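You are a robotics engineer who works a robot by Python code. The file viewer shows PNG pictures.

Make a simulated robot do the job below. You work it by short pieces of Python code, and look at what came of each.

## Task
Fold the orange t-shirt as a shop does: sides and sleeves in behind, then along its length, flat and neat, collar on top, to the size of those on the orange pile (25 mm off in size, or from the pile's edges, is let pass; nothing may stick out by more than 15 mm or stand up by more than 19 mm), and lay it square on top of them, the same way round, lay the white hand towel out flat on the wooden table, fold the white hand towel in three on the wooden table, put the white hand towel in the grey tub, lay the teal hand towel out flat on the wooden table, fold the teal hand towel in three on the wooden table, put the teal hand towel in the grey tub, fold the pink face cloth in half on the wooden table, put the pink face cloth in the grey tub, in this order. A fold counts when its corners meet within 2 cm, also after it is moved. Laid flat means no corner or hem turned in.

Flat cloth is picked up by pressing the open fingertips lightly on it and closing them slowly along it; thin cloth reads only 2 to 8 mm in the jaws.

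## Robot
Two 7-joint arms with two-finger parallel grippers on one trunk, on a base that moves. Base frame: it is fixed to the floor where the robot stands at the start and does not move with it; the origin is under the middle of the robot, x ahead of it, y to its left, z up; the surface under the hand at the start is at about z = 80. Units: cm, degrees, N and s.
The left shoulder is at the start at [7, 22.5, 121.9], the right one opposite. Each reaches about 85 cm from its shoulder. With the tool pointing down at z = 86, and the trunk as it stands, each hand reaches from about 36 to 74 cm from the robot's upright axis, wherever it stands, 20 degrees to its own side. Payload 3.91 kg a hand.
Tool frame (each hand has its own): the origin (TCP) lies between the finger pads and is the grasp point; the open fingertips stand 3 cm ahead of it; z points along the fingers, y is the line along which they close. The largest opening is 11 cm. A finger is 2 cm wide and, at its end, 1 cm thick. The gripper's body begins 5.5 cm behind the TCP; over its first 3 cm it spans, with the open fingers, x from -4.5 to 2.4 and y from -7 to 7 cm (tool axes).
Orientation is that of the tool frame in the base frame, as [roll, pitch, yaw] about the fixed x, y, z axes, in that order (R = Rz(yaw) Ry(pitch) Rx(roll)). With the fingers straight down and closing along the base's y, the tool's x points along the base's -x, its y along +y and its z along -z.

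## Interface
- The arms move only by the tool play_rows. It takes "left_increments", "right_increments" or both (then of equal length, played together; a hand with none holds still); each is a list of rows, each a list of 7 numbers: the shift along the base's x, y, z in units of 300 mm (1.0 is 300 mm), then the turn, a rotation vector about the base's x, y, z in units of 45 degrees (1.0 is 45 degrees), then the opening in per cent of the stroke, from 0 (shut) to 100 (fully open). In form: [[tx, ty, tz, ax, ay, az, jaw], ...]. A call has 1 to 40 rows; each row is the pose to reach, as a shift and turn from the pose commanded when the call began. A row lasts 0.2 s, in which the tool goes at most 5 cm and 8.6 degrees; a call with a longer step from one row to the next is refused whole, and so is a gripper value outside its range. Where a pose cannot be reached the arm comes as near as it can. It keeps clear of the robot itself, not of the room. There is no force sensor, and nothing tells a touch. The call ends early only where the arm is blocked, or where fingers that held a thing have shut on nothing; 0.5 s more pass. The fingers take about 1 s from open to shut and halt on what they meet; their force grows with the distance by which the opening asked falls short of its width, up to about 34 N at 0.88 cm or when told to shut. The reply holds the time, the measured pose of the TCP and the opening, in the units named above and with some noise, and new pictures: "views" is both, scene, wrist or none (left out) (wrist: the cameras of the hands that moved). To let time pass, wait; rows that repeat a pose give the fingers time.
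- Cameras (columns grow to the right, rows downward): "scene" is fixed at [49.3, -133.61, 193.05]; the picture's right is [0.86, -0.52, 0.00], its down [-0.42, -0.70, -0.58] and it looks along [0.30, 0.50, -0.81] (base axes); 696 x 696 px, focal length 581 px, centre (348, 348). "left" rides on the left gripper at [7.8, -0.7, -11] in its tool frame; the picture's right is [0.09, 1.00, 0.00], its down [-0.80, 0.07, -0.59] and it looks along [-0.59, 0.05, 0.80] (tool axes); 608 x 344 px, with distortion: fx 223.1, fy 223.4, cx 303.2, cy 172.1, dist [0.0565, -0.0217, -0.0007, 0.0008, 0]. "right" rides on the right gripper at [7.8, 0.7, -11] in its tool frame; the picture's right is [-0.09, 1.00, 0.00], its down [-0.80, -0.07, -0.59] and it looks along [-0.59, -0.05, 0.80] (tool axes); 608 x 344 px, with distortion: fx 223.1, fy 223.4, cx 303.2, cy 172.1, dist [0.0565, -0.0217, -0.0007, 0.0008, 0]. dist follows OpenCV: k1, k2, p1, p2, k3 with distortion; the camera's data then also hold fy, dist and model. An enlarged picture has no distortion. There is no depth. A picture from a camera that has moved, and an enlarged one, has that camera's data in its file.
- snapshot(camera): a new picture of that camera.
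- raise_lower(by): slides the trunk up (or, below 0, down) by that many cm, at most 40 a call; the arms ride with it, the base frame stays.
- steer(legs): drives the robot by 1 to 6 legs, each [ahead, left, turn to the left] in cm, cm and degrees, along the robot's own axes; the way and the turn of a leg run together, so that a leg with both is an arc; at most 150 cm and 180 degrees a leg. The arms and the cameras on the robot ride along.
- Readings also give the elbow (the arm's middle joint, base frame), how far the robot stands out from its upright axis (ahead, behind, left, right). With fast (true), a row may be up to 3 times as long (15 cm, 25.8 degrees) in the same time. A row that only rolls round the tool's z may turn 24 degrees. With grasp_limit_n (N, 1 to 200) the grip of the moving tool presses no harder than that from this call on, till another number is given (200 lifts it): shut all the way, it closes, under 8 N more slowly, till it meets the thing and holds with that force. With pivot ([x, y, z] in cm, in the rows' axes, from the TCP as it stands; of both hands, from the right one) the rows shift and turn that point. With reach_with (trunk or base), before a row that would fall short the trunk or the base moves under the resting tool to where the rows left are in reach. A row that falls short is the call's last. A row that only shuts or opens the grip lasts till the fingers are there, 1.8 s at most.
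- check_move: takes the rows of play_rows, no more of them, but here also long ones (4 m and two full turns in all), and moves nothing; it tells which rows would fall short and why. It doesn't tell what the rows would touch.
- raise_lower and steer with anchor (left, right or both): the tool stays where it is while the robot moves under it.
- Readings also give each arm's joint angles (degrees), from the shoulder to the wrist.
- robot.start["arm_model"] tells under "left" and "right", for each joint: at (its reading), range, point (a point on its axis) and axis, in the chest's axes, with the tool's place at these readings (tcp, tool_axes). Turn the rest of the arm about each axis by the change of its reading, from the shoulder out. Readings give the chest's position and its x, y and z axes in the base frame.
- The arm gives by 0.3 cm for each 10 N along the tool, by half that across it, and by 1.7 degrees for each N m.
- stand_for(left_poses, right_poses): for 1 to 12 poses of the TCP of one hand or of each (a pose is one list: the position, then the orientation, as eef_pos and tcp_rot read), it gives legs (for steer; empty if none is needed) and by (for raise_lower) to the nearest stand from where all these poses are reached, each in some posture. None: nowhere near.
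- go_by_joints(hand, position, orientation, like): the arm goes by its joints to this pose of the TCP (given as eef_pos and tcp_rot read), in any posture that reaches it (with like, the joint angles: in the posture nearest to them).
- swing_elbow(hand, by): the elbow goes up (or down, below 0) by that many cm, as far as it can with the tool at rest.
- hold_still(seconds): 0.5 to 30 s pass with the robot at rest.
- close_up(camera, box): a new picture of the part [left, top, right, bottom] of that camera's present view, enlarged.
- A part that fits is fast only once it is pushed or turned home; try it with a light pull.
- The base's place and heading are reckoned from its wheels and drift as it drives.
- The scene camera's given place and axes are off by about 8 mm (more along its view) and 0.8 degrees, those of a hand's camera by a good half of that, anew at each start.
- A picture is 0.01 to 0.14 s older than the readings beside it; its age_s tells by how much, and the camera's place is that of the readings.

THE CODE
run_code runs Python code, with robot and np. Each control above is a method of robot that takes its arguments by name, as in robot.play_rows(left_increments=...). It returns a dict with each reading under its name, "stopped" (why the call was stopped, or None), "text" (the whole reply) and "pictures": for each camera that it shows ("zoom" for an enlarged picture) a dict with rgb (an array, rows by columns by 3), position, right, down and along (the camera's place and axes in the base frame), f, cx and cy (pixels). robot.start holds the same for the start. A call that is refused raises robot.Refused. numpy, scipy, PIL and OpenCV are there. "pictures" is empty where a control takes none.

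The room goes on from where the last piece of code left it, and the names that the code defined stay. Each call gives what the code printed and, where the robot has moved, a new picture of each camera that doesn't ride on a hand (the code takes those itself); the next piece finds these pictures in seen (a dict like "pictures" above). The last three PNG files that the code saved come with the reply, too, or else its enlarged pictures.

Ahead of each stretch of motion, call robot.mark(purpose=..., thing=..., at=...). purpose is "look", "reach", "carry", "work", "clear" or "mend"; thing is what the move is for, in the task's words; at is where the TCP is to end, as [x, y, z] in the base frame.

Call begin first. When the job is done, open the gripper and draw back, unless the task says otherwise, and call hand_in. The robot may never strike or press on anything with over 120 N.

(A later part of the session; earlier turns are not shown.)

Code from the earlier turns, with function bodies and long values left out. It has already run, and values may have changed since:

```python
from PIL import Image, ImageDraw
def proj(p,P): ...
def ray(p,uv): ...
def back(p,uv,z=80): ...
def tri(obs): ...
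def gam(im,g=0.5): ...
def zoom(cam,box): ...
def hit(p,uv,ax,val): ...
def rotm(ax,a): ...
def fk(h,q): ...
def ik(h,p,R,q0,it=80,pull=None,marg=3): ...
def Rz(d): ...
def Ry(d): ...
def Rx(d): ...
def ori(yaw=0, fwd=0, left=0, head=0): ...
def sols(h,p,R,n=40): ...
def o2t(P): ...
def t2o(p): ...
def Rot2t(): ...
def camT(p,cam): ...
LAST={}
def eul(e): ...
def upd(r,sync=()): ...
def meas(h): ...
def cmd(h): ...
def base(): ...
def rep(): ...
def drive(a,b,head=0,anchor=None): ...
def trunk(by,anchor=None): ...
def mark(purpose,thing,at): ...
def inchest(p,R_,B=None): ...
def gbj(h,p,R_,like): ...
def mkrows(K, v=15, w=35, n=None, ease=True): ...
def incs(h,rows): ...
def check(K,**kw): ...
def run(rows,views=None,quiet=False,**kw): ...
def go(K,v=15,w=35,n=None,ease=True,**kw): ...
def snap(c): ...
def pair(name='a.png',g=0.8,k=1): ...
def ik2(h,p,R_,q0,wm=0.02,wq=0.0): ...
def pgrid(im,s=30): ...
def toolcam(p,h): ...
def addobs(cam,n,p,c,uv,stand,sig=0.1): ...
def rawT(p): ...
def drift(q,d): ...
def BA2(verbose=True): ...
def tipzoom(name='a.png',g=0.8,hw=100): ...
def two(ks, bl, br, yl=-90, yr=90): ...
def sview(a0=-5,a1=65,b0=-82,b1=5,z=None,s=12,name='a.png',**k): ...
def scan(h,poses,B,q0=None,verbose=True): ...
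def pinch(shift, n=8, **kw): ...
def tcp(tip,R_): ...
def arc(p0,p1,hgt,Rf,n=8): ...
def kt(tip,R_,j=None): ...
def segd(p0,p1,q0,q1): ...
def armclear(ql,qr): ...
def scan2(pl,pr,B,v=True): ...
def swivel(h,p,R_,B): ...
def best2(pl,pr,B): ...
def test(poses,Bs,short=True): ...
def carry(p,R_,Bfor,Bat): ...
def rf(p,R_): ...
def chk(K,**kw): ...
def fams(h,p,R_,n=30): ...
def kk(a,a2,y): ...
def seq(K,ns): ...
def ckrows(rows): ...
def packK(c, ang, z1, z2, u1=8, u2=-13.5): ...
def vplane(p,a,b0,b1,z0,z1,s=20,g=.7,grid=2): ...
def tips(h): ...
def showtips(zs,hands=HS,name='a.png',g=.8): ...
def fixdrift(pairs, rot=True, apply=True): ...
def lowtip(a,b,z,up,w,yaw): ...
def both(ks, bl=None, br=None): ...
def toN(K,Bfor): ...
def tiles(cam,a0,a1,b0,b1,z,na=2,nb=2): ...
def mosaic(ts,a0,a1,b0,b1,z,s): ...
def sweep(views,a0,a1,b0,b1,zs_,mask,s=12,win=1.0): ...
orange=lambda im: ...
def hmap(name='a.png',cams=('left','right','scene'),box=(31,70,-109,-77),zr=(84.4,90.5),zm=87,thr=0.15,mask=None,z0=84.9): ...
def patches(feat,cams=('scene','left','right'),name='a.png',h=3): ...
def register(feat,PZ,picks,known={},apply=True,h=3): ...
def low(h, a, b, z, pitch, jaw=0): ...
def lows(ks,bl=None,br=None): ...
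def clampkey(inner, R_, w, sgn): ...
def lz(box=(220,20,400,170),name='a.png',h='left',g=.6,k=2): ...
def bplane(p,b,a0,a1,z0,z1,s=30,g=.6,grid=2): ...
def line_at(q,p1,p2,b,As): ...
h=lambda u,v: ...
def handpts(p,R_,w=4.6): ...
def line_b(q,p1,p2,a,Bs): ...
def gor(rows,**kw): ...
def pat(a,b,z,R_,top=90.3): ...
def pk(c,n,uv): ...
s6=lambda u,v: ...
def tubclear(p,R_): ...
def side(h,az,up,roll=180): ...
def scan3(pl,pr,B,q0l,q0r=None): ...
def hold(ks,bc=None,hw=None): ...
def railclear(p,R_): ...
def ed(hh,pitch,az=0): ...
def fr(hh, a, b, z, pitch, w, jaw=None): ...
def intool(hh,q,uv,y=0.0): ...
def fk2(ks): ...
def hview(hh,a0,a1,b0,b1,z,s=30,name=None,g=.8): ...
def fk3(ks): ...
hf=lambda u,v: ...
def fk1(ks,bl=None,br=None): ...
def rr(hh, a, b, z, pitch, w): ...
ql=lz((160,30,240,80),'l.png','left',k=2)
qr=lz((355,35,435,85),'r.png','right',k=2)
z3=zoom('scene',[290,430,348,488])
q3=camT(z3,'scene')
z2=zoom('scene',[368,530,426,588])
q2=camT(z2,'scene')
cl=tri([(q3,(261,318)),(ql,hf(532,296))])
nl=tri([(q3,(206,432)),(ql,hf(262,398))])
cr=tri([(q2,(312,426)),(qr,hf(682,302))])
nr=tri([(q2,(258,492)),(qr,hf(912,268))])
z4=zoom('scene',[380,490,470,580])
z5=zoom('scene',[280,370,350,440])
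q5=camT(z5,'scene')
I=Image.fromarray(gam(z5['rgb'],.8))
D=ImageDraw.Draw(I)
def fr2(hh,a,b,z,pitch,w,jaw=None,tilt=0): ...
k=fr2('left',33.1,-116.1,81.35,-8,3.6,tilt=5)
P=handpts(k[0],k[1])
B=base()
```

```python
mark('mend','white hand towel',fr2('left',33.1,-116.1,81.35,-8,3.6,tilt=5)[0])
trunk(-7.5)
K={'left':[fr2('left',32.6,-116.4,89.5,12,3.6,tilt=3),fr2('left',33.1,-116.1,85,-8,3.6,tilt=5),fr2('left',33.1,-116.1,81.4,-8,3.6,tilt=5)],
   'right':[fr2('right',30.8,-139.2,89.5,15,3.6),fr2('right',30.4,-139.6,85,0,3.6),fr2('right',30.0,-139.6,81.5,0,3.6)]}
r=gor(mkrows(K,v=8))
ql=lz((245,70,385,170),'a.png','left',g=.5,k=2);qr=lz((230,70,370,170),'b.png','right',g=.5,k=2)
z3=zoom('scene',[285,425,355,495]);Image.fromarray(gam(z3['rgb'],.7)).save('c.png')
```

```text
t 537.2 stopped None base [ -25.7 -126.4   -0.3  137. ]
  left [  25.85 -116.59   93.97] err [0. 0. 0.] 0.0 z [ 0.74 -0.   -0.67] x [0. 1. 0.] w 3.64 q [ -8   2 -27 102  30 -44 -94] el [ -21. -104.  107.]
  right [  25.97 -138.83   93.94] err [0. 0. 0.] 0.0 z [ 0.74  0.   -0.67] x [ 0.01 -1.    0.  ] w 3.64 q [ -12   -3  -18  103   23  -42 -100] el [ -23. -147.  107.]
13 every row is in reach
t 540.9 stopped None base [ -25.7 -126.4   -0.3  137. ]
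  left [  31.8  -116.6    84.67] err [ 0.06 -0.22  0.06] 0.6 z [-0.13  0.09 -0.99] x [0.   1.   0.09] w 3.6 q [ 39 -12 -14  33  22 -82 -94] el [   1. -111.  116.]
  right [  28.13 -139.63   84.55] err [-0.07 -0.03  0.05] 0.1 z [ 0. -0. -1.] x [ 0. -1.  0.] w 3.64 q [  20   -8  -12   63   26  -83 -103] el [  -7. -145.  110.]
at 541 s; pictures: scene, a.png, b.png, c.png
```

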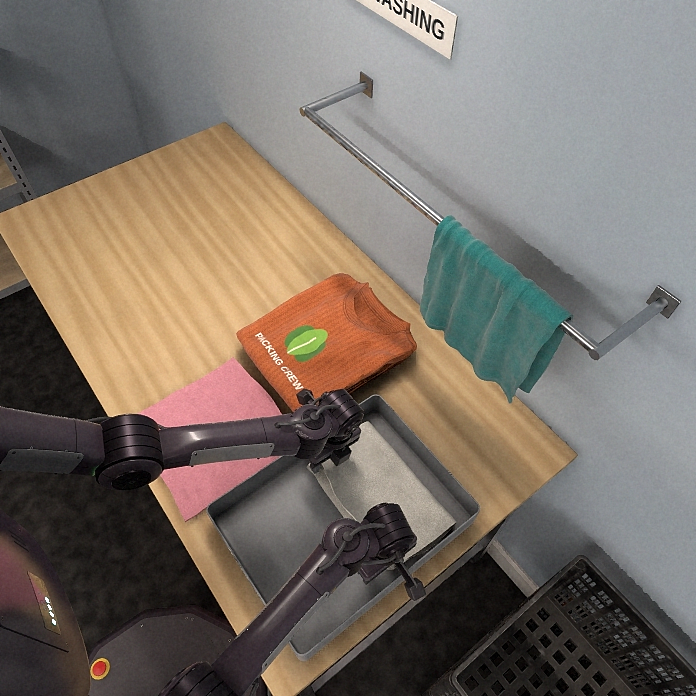

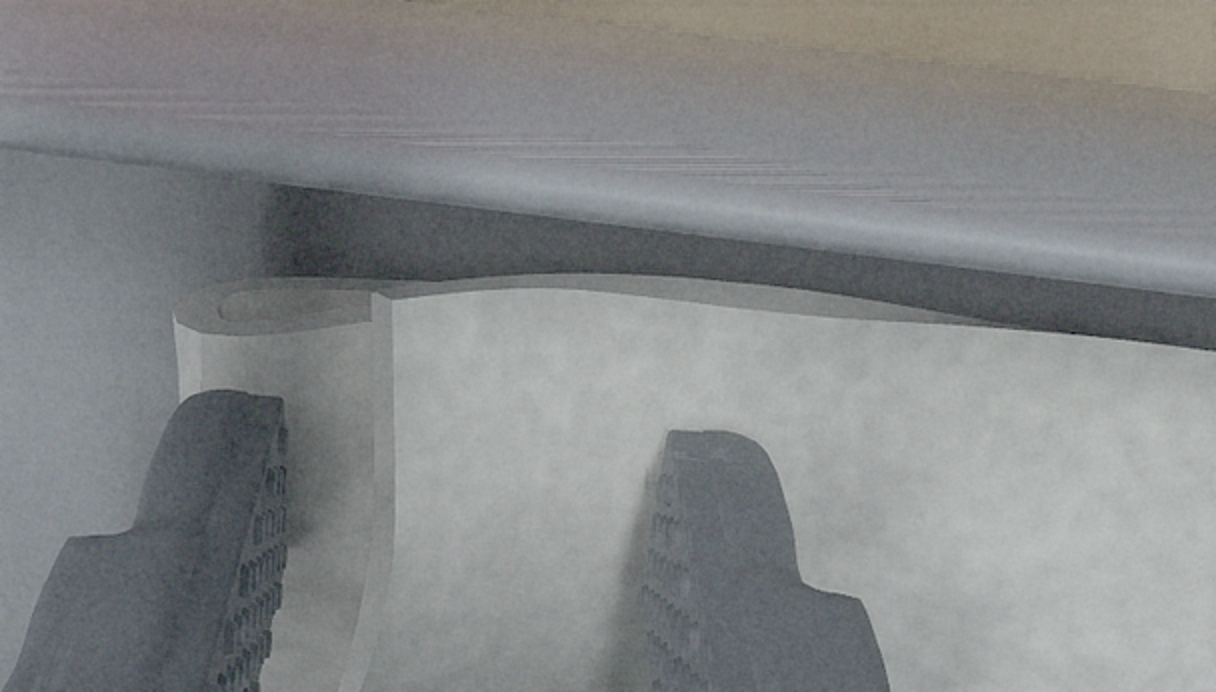

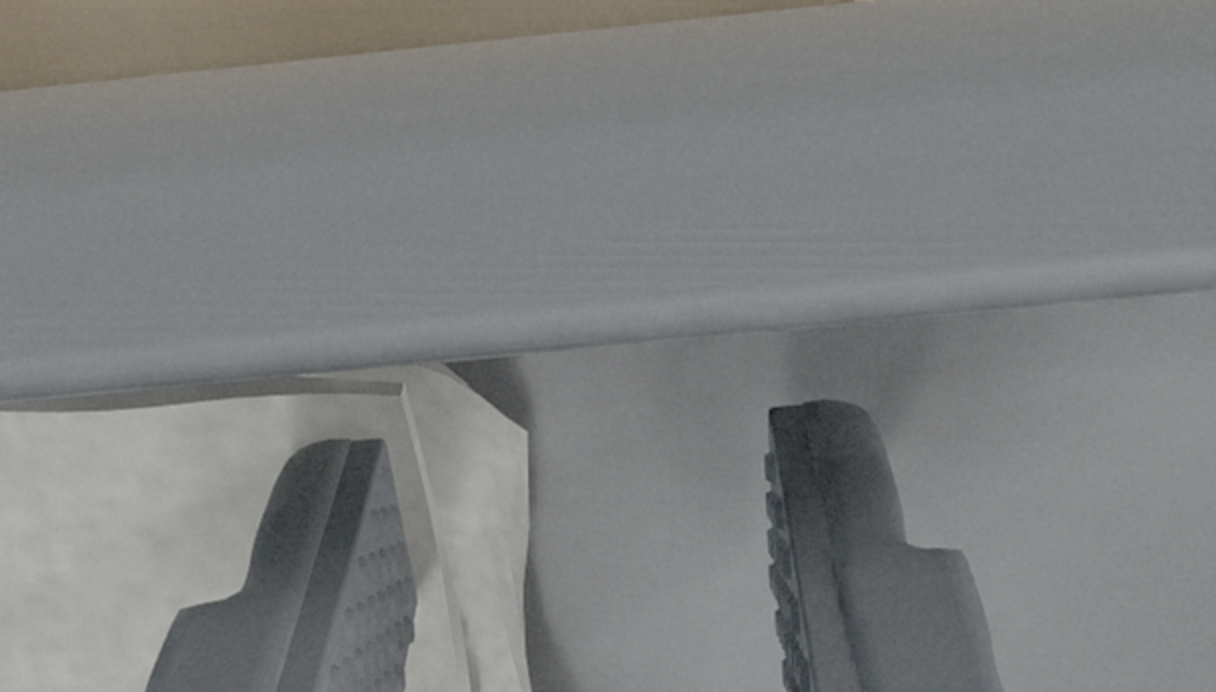

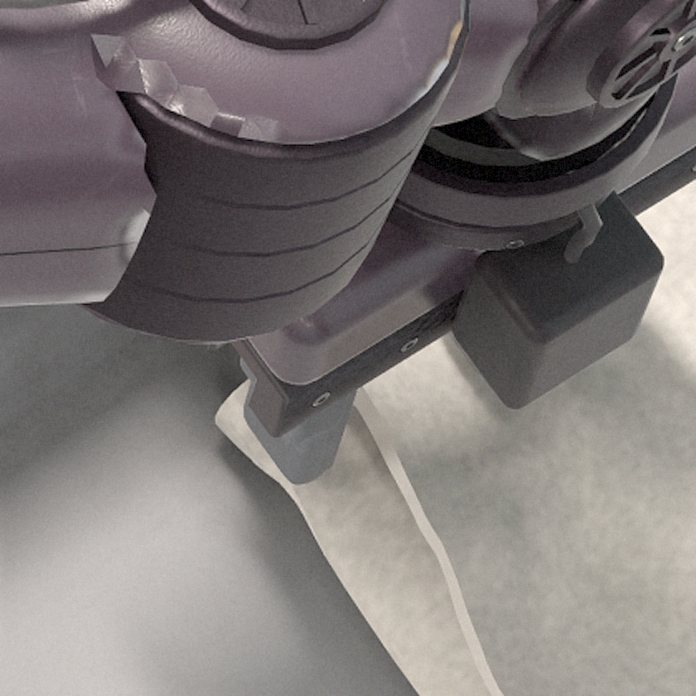

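```python
r=pinch({'left':(1.45,0,-0.28)},n=7)
ql=lz((245,70,385,170),'a.png','left',g=.5,k=2)
z3=zoom('scene',[285,425,355,495]);Image.fromarray(gam(z3['rgb'],.7)).save('c.png')
```

```text
t 543.2 stopped None base [ -25.7 -126.4   -0.3  137. ]
  left [  33.35 -116.54   84.48] err [ 0.17 -0.16  0.15] 0.3 z [-0.14  0.09 -0.99] x [0.   1.   0.09] w 0.75 q [ 46 -13 -10  21  17 -77 -90] el [   4. -111.  118.]
  right [  28.16 -139.63   84.54] err [-0.04 -0.03  0.04] 0.2 z [ 0. -0. -1.] x [-0. -1.  0.] w 3.64 q [  20   -8  -12   63   26  -83 -103] el [  -7. -145.  110.]
at 543 s; pictures: scene, a.png, c.png
```

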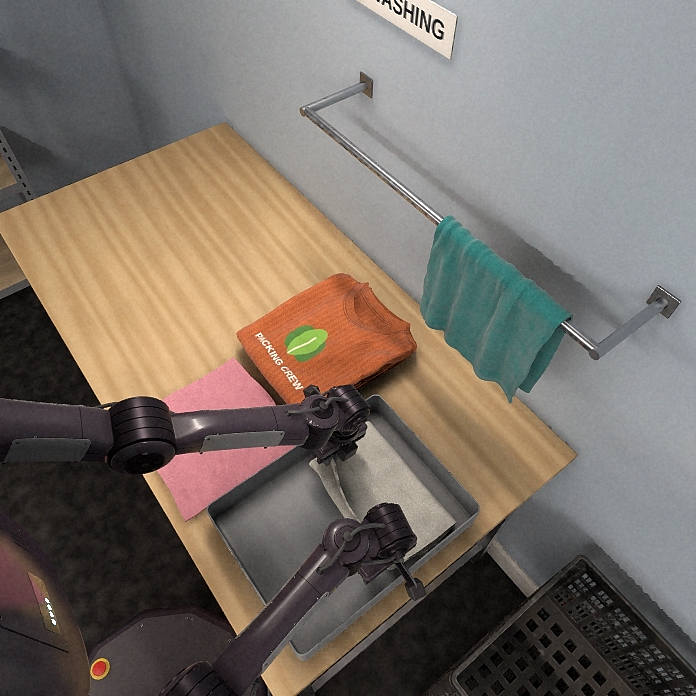

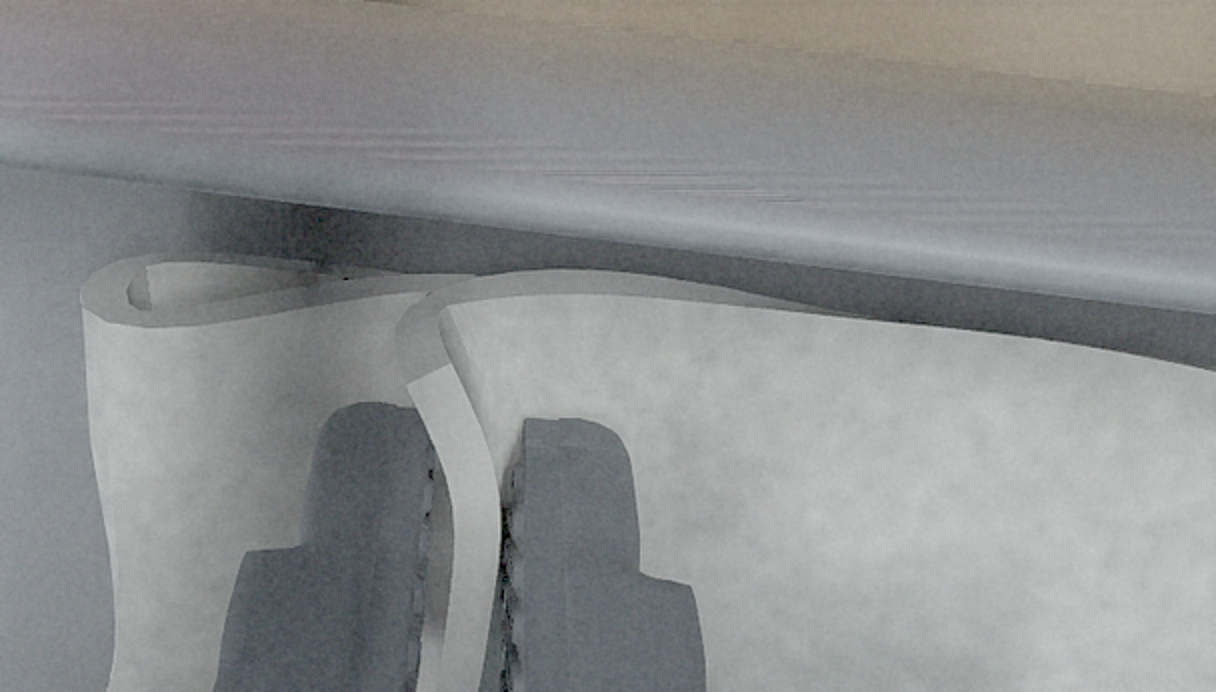

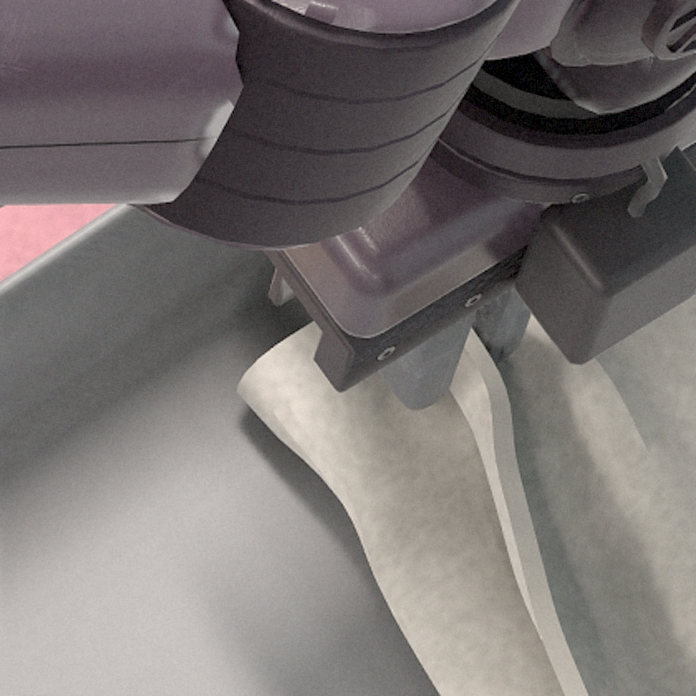

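```python
p,R_=cmd('left');print((p+3*R_[:,2]).round(2))
r=gor(mkrows({'left':[kt((32.7,-116.2,83.3),Rx(5)@ed('left',5)),kt((31.6,-116.5,83.6),Rx(5)@ed('left',28))]},v=5,w=30))
ql=lz((225,60,385,170),'a.png','left',g=.5,k=2)
z3=zoom('scene',[285,410,385,510]);Image.fromarray(gam(z3['rgb'],.7)).save('c.png')
```

```text
[  32.77 -116.12   81.37]
8 every row is in reach
t 545.9 stopped None base [ -25.7 -126.4   -0.3  137. ]
  left [  30.19 -116.75   86.18] err [ 0.   -0.02 -0.06] 0.4 z [ 0.47  0.08 -0.88] x [-0.    1.    0.09] w 0.31 q [  9  -4 -24  76  31 -57 -97] el [ -12. -107.  108.]
  right [  28.18 -139.62   84.53] err [-0.02 -0.02  0.03] 0.2 z [ 0. -0. -1.] x [-0. -1.  0.] w 3.64 q [  20   -8  -12   63   26  -83 -103] el [  -7. -145.  110.]
at 547 s; pictures: scene, a.png, c.png
```

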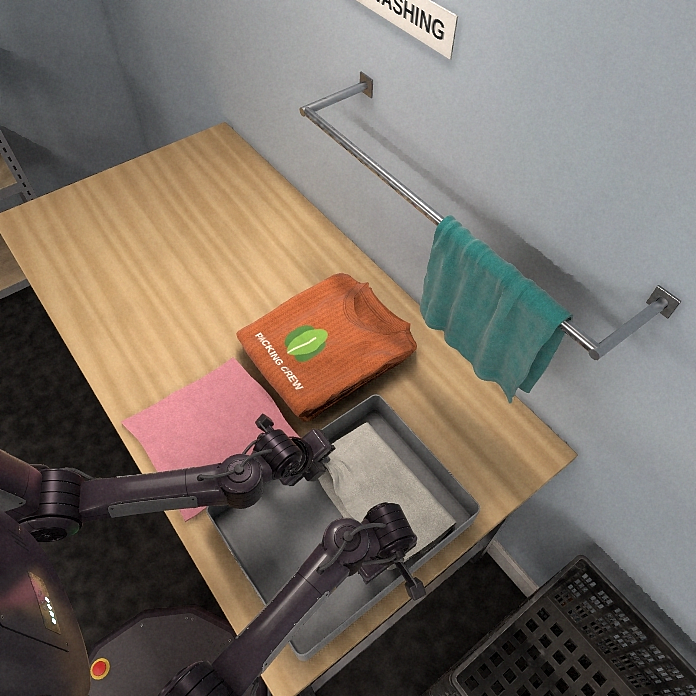

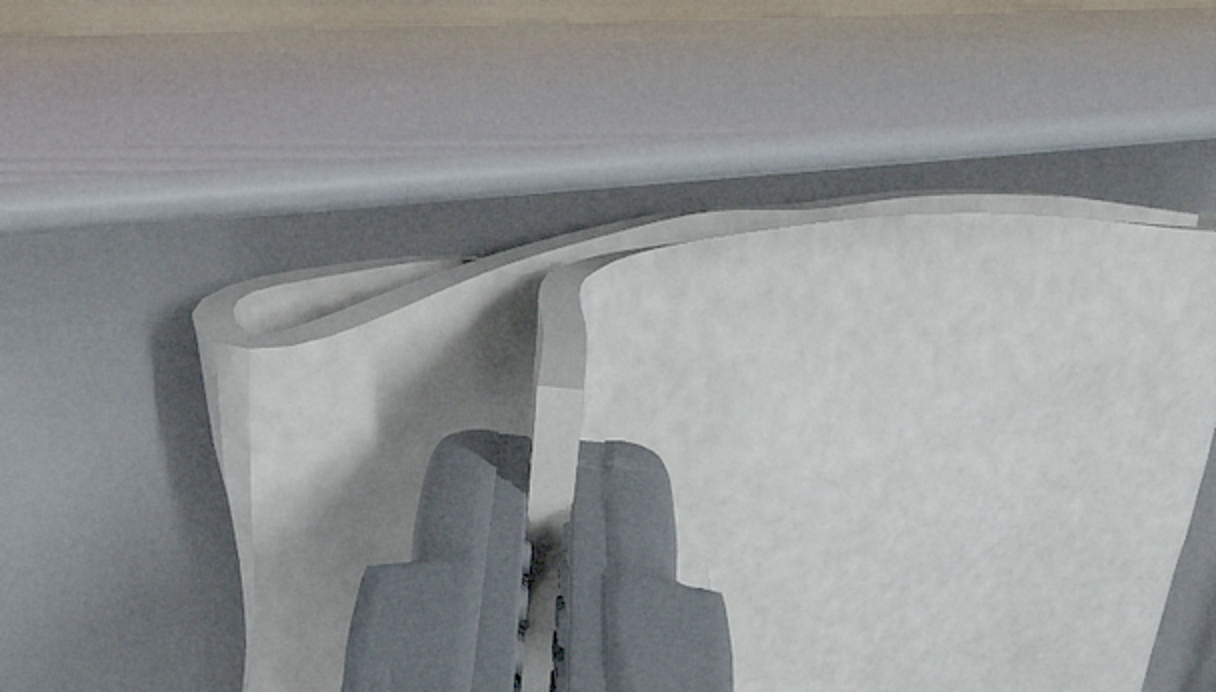

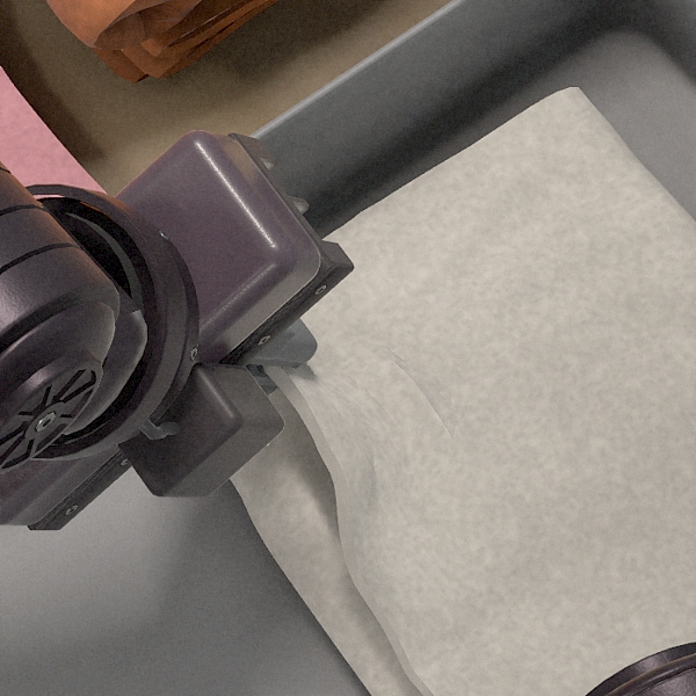

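```python
print('nose',back(ql,hf(222,322),81.5).round(2),'outer',back(ql,hf(192,315),81.3).round(2),'inner corner',back(ql,hf(1197,219),81.0).round(2))
p,R_=meas('left');d=ray(ql,hf(560,387))
for xx in(1.6,2.0,2.4):
    t=((p+R_[:,0]*xx-ql['position'])@R_[:,0])/(d@R_[:,0]);X=ql['position']+d*t;print(xx,(R_.T@(X-p)).round(2),X.round(2))
sview(24,50,-146,-110,z=81.8,s=26,name='a.png',grid=2,g=.8)
ql2=lz((300,60,420,130),'b.png','left',g=.45,k=2)
```

```text
nose [  28.82 -114.67   81.5 ] outer [  28.56 -114.62   81.3 ] inner corner [  44.15 -114.72   81.  ]
1.6 [1.6  0.04 2.82] [  31.56 -114.93   83.87]
2.0 [2.   0.02 1.9 ] [  31.11 -114.61   84.7 ]
2.4 [2.4  0.   0.98] [  30.66 -114.28   85.54]
at 547 s; pictures: a.png, b.png
```

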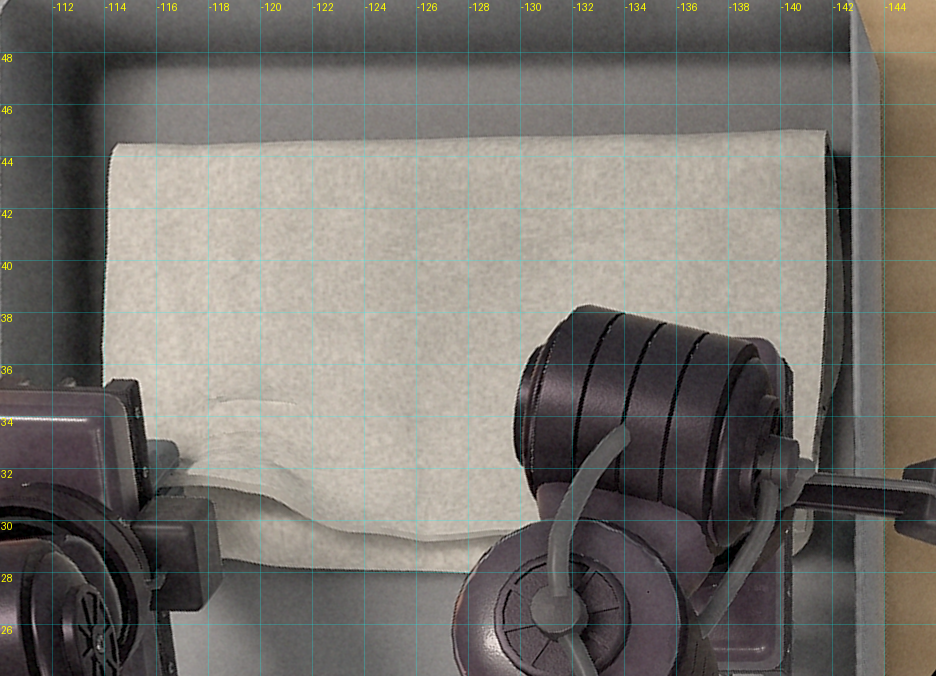

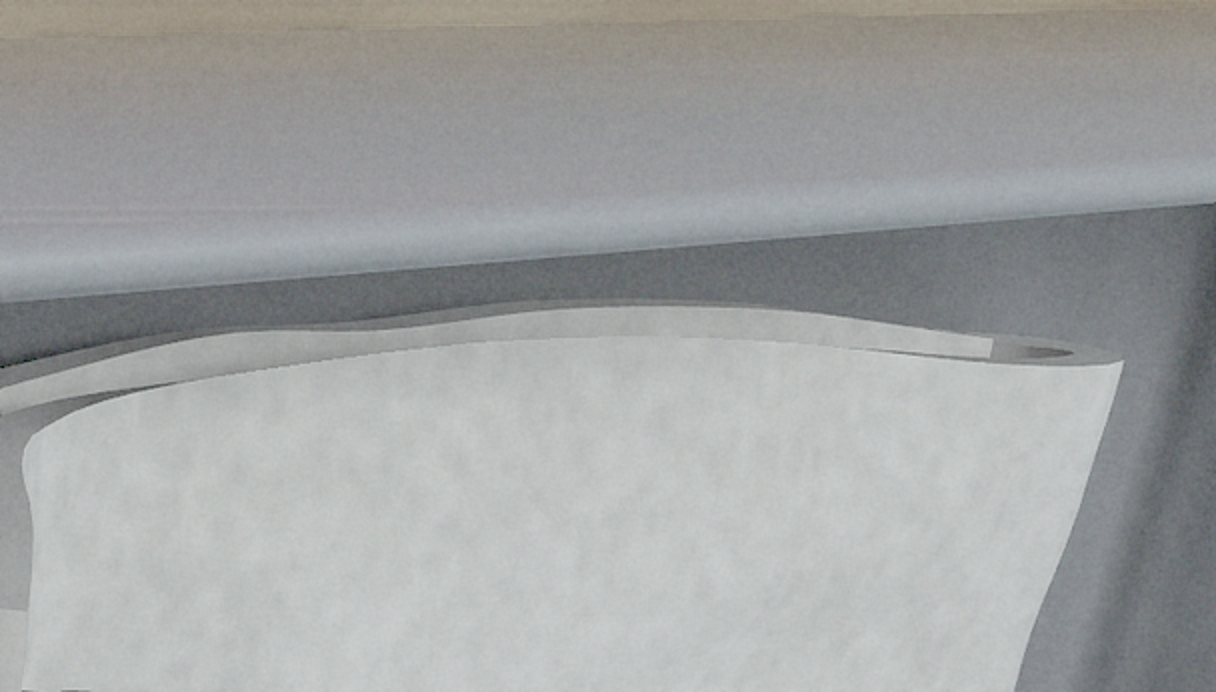

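```python
RL=lambda p_:Rx(3)@ed('left',p_)
K={'left':[kt((30.4,-116.65,83.15),RL(48)),kt((30.55,-116.65,83.5),RL(48),13),kt((27.3,-116.65,83.8),RL(48),13)]}
r=gor(seq(K,[4,2,4]),quiet=True)
mark('clear','white hand towel',(26,-116,96))
K={'left':[rr('left',26.0,-116.5,87,48,2.0),rr('left',27,-116,94,52,3.6)],'right':[fr2('right',30.0,-139.6,85.5,3,3.6),rr('right',25.5,-139.4,94,35,3.6)]}
r=gor(mkrows(K,v=12))
ql=lz((150,50,250,110),'l.png','left',k=2);qr=lz((300,45,400,105),'r.png','right',k=2)
Image.fromarray(np.vstack([np.array(Image.open('l.png')),np.array(Image.open('r.png'))])).save('a.png')
sview(24,50,-146,-110,z=81.8,s=26,name='c.png',grid=2,g=.8)
z3=zoom('scene',[290,430,348,488]);q3=camT(z3,'scene');z2=zoom('scene',[368,530,426,588]);q2=camT(z2,'scene')
Image.fromarray(np.hstack([gam(z3['rgb'],.8),gam(z2['rgb'],.8)])).save('b.png')
```

```text
10 every row is in reach
9 every row is in reach
t 552.0 stopped None base [ -25.7 -126.4   -0.3  137. ]
  left [  25.74 -116.     97.13] err [-0.    0.   -0.14] 0.3 z [ 0.79  0.   -0.61] x [-0.  1. -0.] w 3.57 q [-11   2 -27 107  32 -42 -98] el [ -22. -104.  107.]
  right [  25.28 -139.47   97.49] err [ 0.02 -0.07  0.  ] 0.2 z [ 0.57 -0.   -0.82] x [-0. -1.  0.] w 3.64 q [  -4    1  -23  108   36  -67 -105] el [ -19. -149.  107.]
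at 552 s; pictures: scene, a.png, c.png, b.png
```

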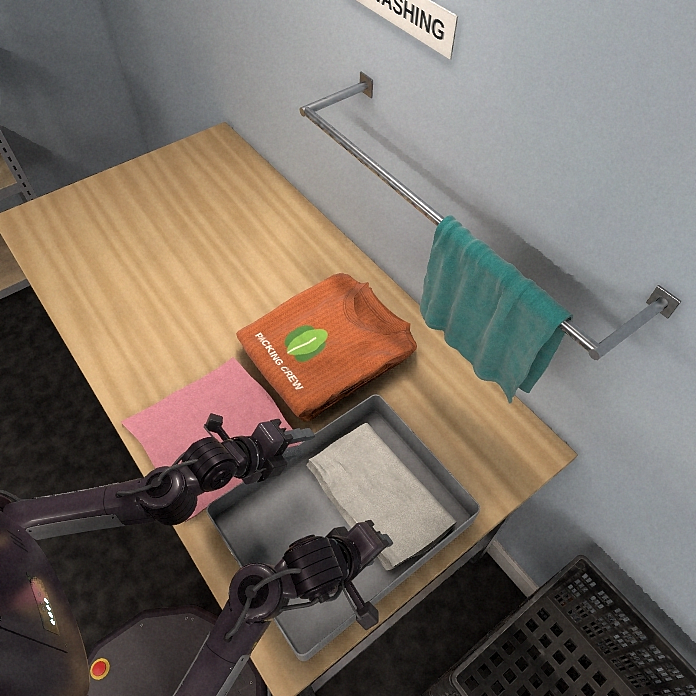

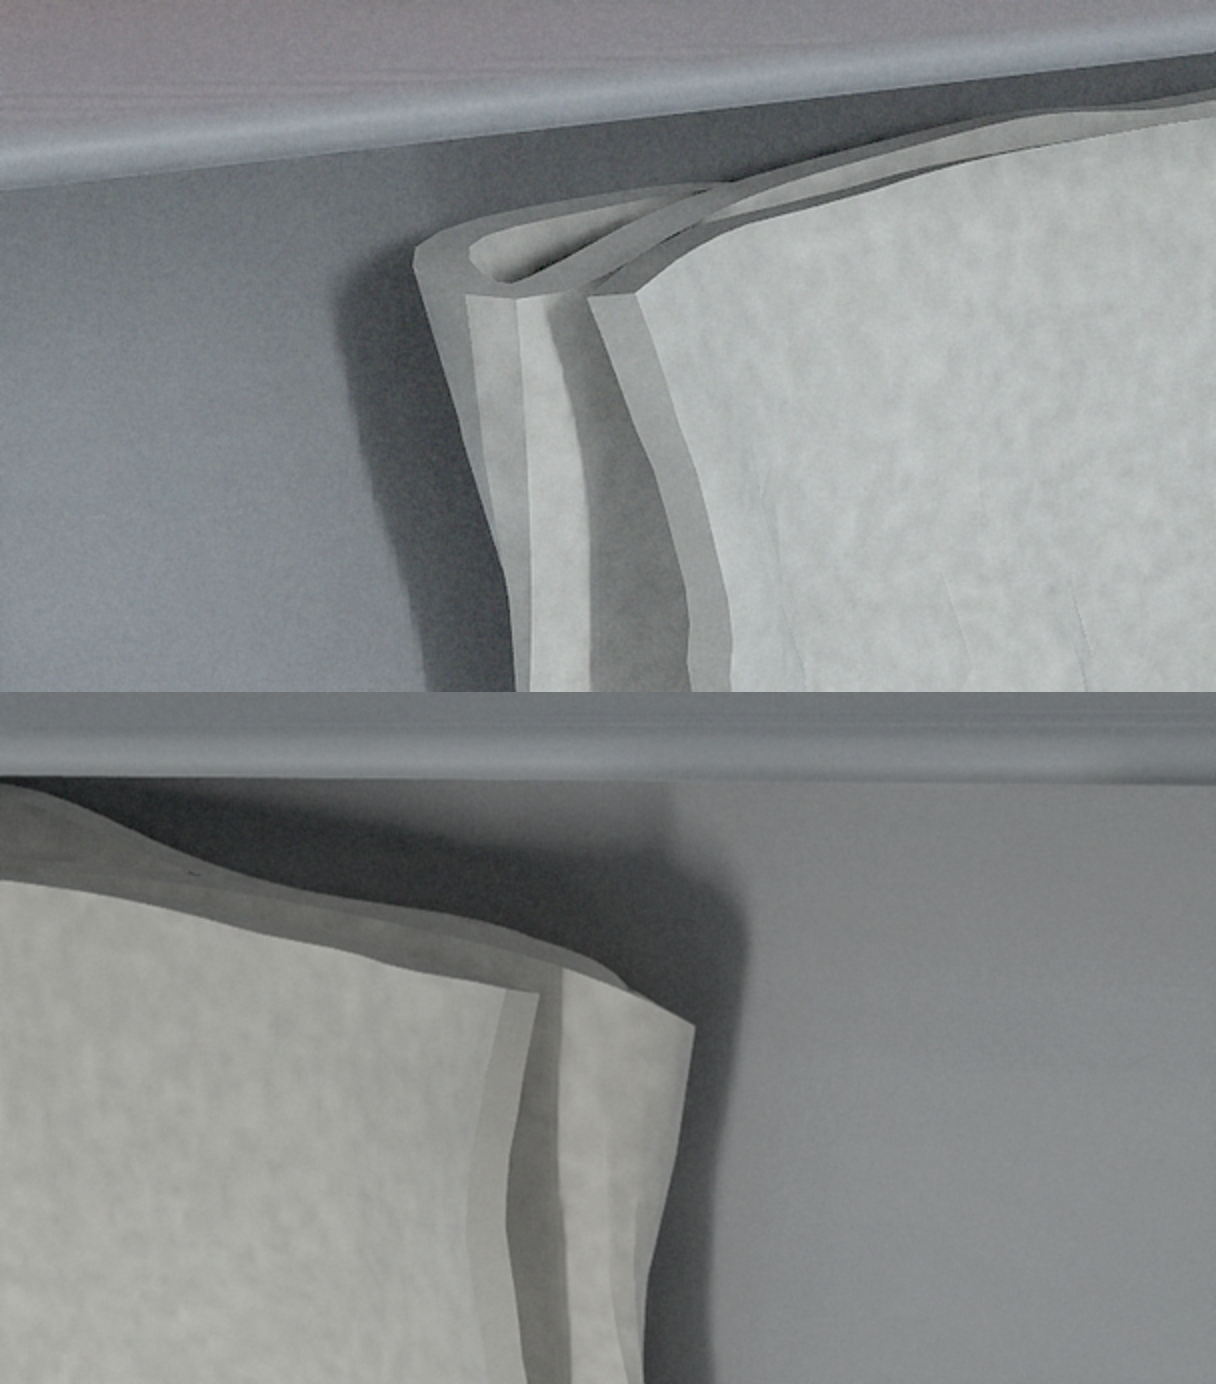

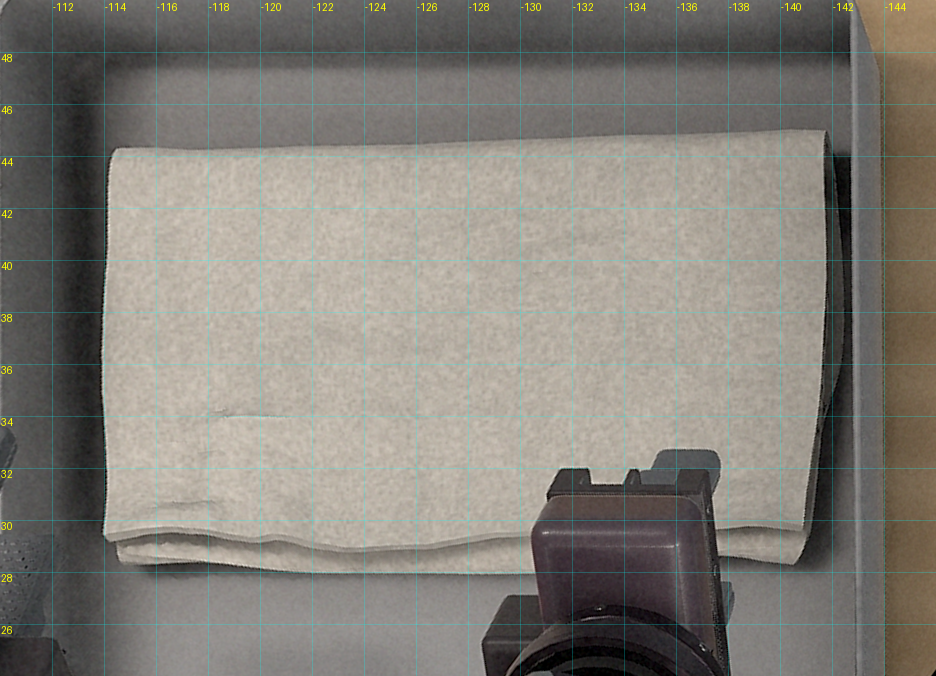

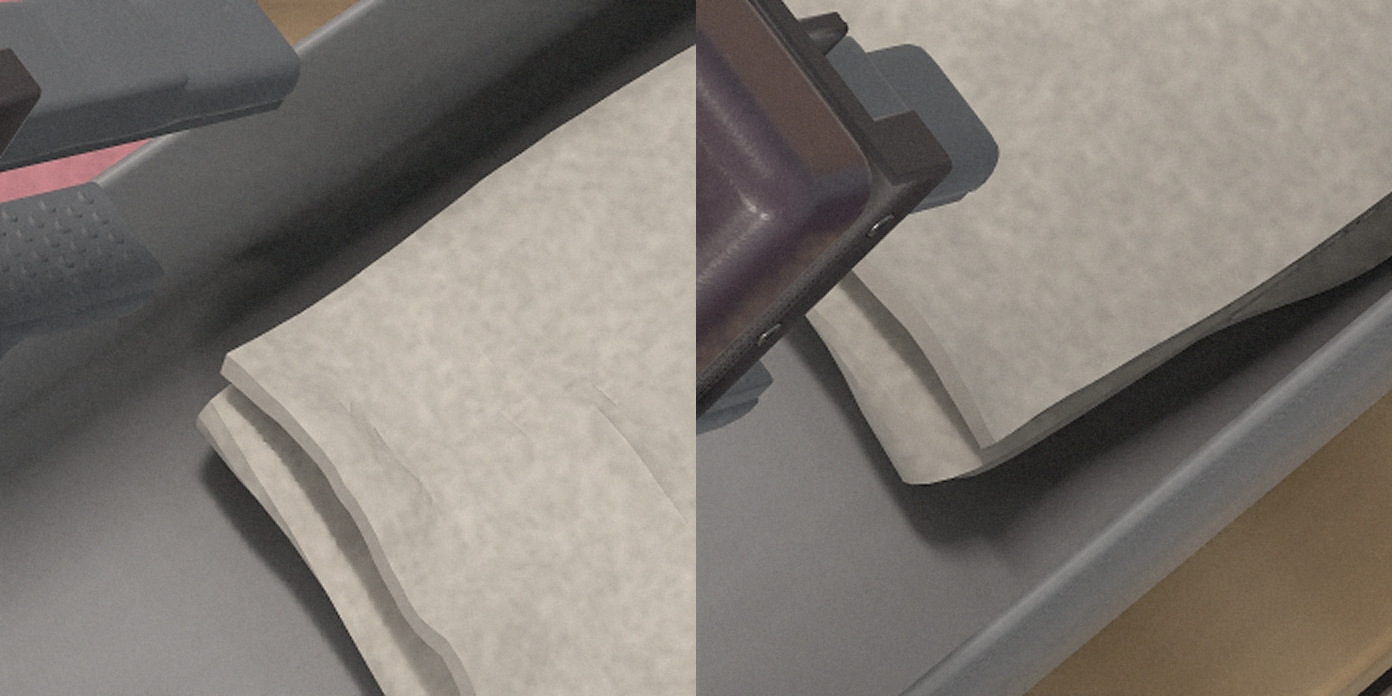

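```python
cl=tri([(q3,(224,362)),(ql,hf(612,295))]);nl=tri([(q3,(205,415)),(ql,hf(455,270))])
cr=tri([(q2,(291,447)),(qr,hf(523,299))]);nr=tri([(q2,(222,484)),(qr,hf(668,318))])
for n,x in(('cl',cl),('nl',nl),('cr',cr),('nr',nr)):print(n,x[0].round(2),x[1])
print((cl[0]-nl[0]).round(2),np.linalg.norm(cl[0]-nl[0]).round(2),(cr[0]-nr[0]).round(2),np.linalg.norm(cr[0]-nr[0]).round(2))
zt=zoom('scene',[400,200,610,410]);qt=camT(zt,'scene');Image.fromarray(gam(zt['rgb'],.7)).resize((1392,1392),Image.BICUBIC).save('a.png')
pair('b.png',.7,2)
```

```text
cl [  29.14 -114.53   83.07] [0.1, 0.1]
nl [  28.63 -114.58   81.66] [0.1, 0.1]
cr [  29.43 -141.19   83.01] [0.13, 0.13]
nr [  28.47 -140.83   81.97] [0.15, 0.15]
[0.51 0.05 1.4 ] 1.49 [ 0.96 -0.36  1.04] 1.46
at 552 s; pictures: a.png, b.png
```

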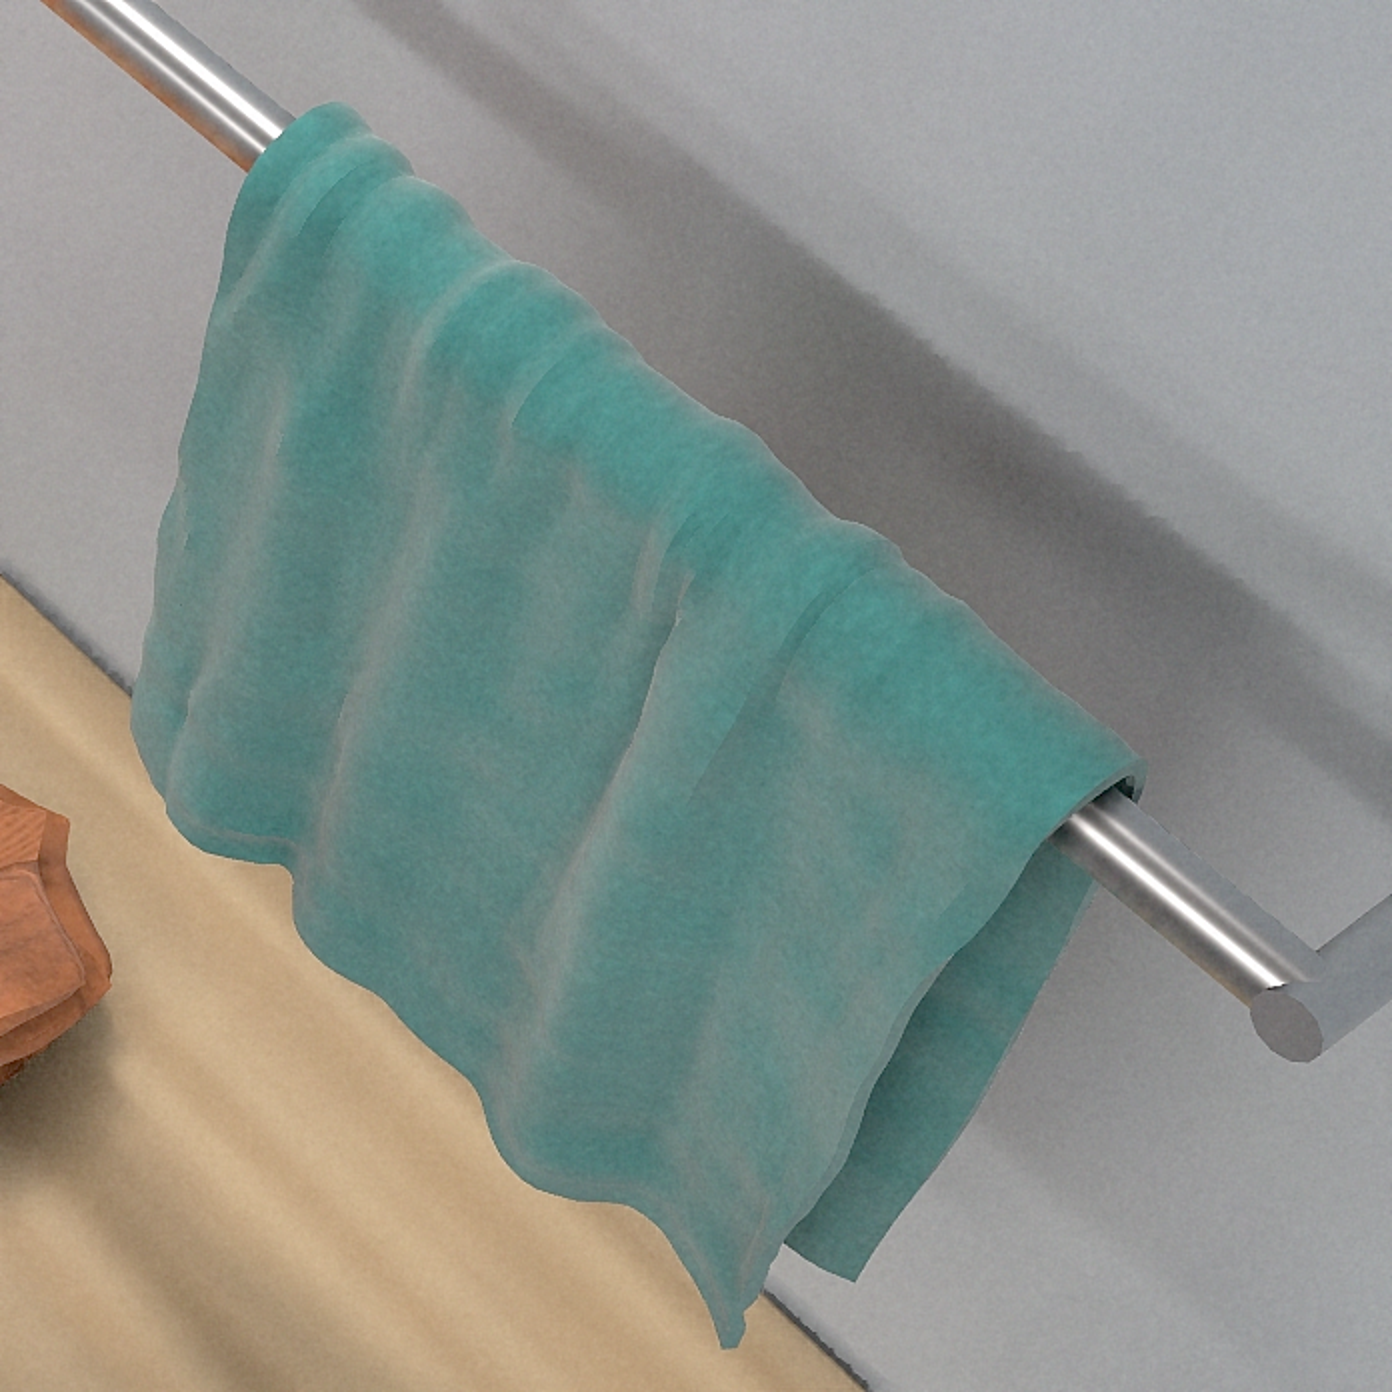

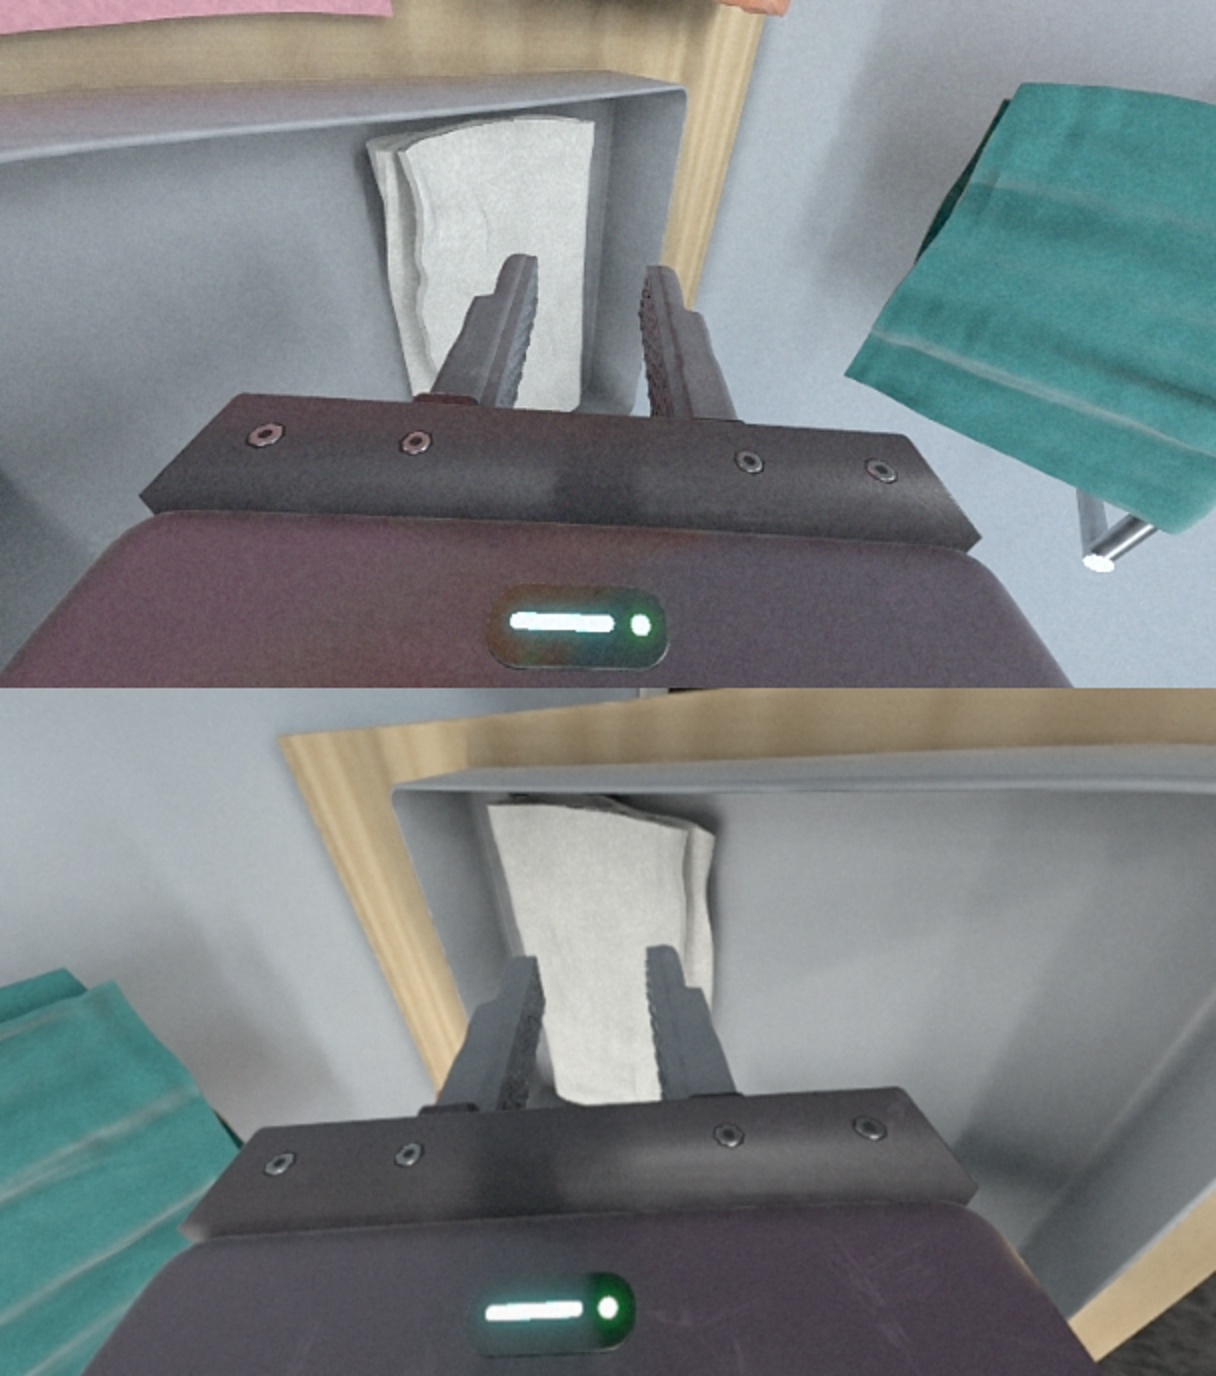

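```python
fl_=camT(snap('left'),'left');fr_=camT(snap('right'),'right')
TFL=tri([(qt,hf(131,722)),(fl_,hf(1022,84))]);TFR=tri([(qt,hf(732,1348)),(fl_,hf(846,376)),(fr_,hf(113,294))]);TBR=tri([(qt,hf(856,1281)),(fr_,hf(66,281))])
for n,x in(('FL',TFL),('FR',TFR),('BR',TBR)):print(n,x[0].round(2),x[1])
for a in(62,63,64,65,66):print(a,hit(fl_,hf(1003,100),0,a).round(1))
lz((440,25,580,125),'a.png','left',g=.6,k=2);lz((0,120,140,240),'b.png','right',g=.6,k=2)
print({k:v for k,v in LAST.items() if 'out' in k or 'stand' in k})
```

```text
FL [  60.03 -109.86  104.36] [0.03, 0.03]
FR [  59.8  -134.87  103.28] [0.25, 0.41, 0.19]
BR [  63.07 -135.8   104.34] [0.07, 0.07]
62 [  62.  -111.   103.9]
63 [  63.  -111.   103.9]
64 [  64.  -111.1  103.9]
65 [  65.  -111.1  103.9]
66 [  66.  -111.2  103.9]
{'stands out': [56.0, 26.0, 29.0, 29.0], "left joints allow a turn about the tool's z of": [260.0, -20.0], "right joints allow a turn about the tool's z of": [20.0, -250.0], 'left hand out of reach, approached as far as the arm can': 'row 1', 'right hand out of reach, approached as far as the arm can': 'row 1'}
at 552 s; pictures: a.png, b.png
```

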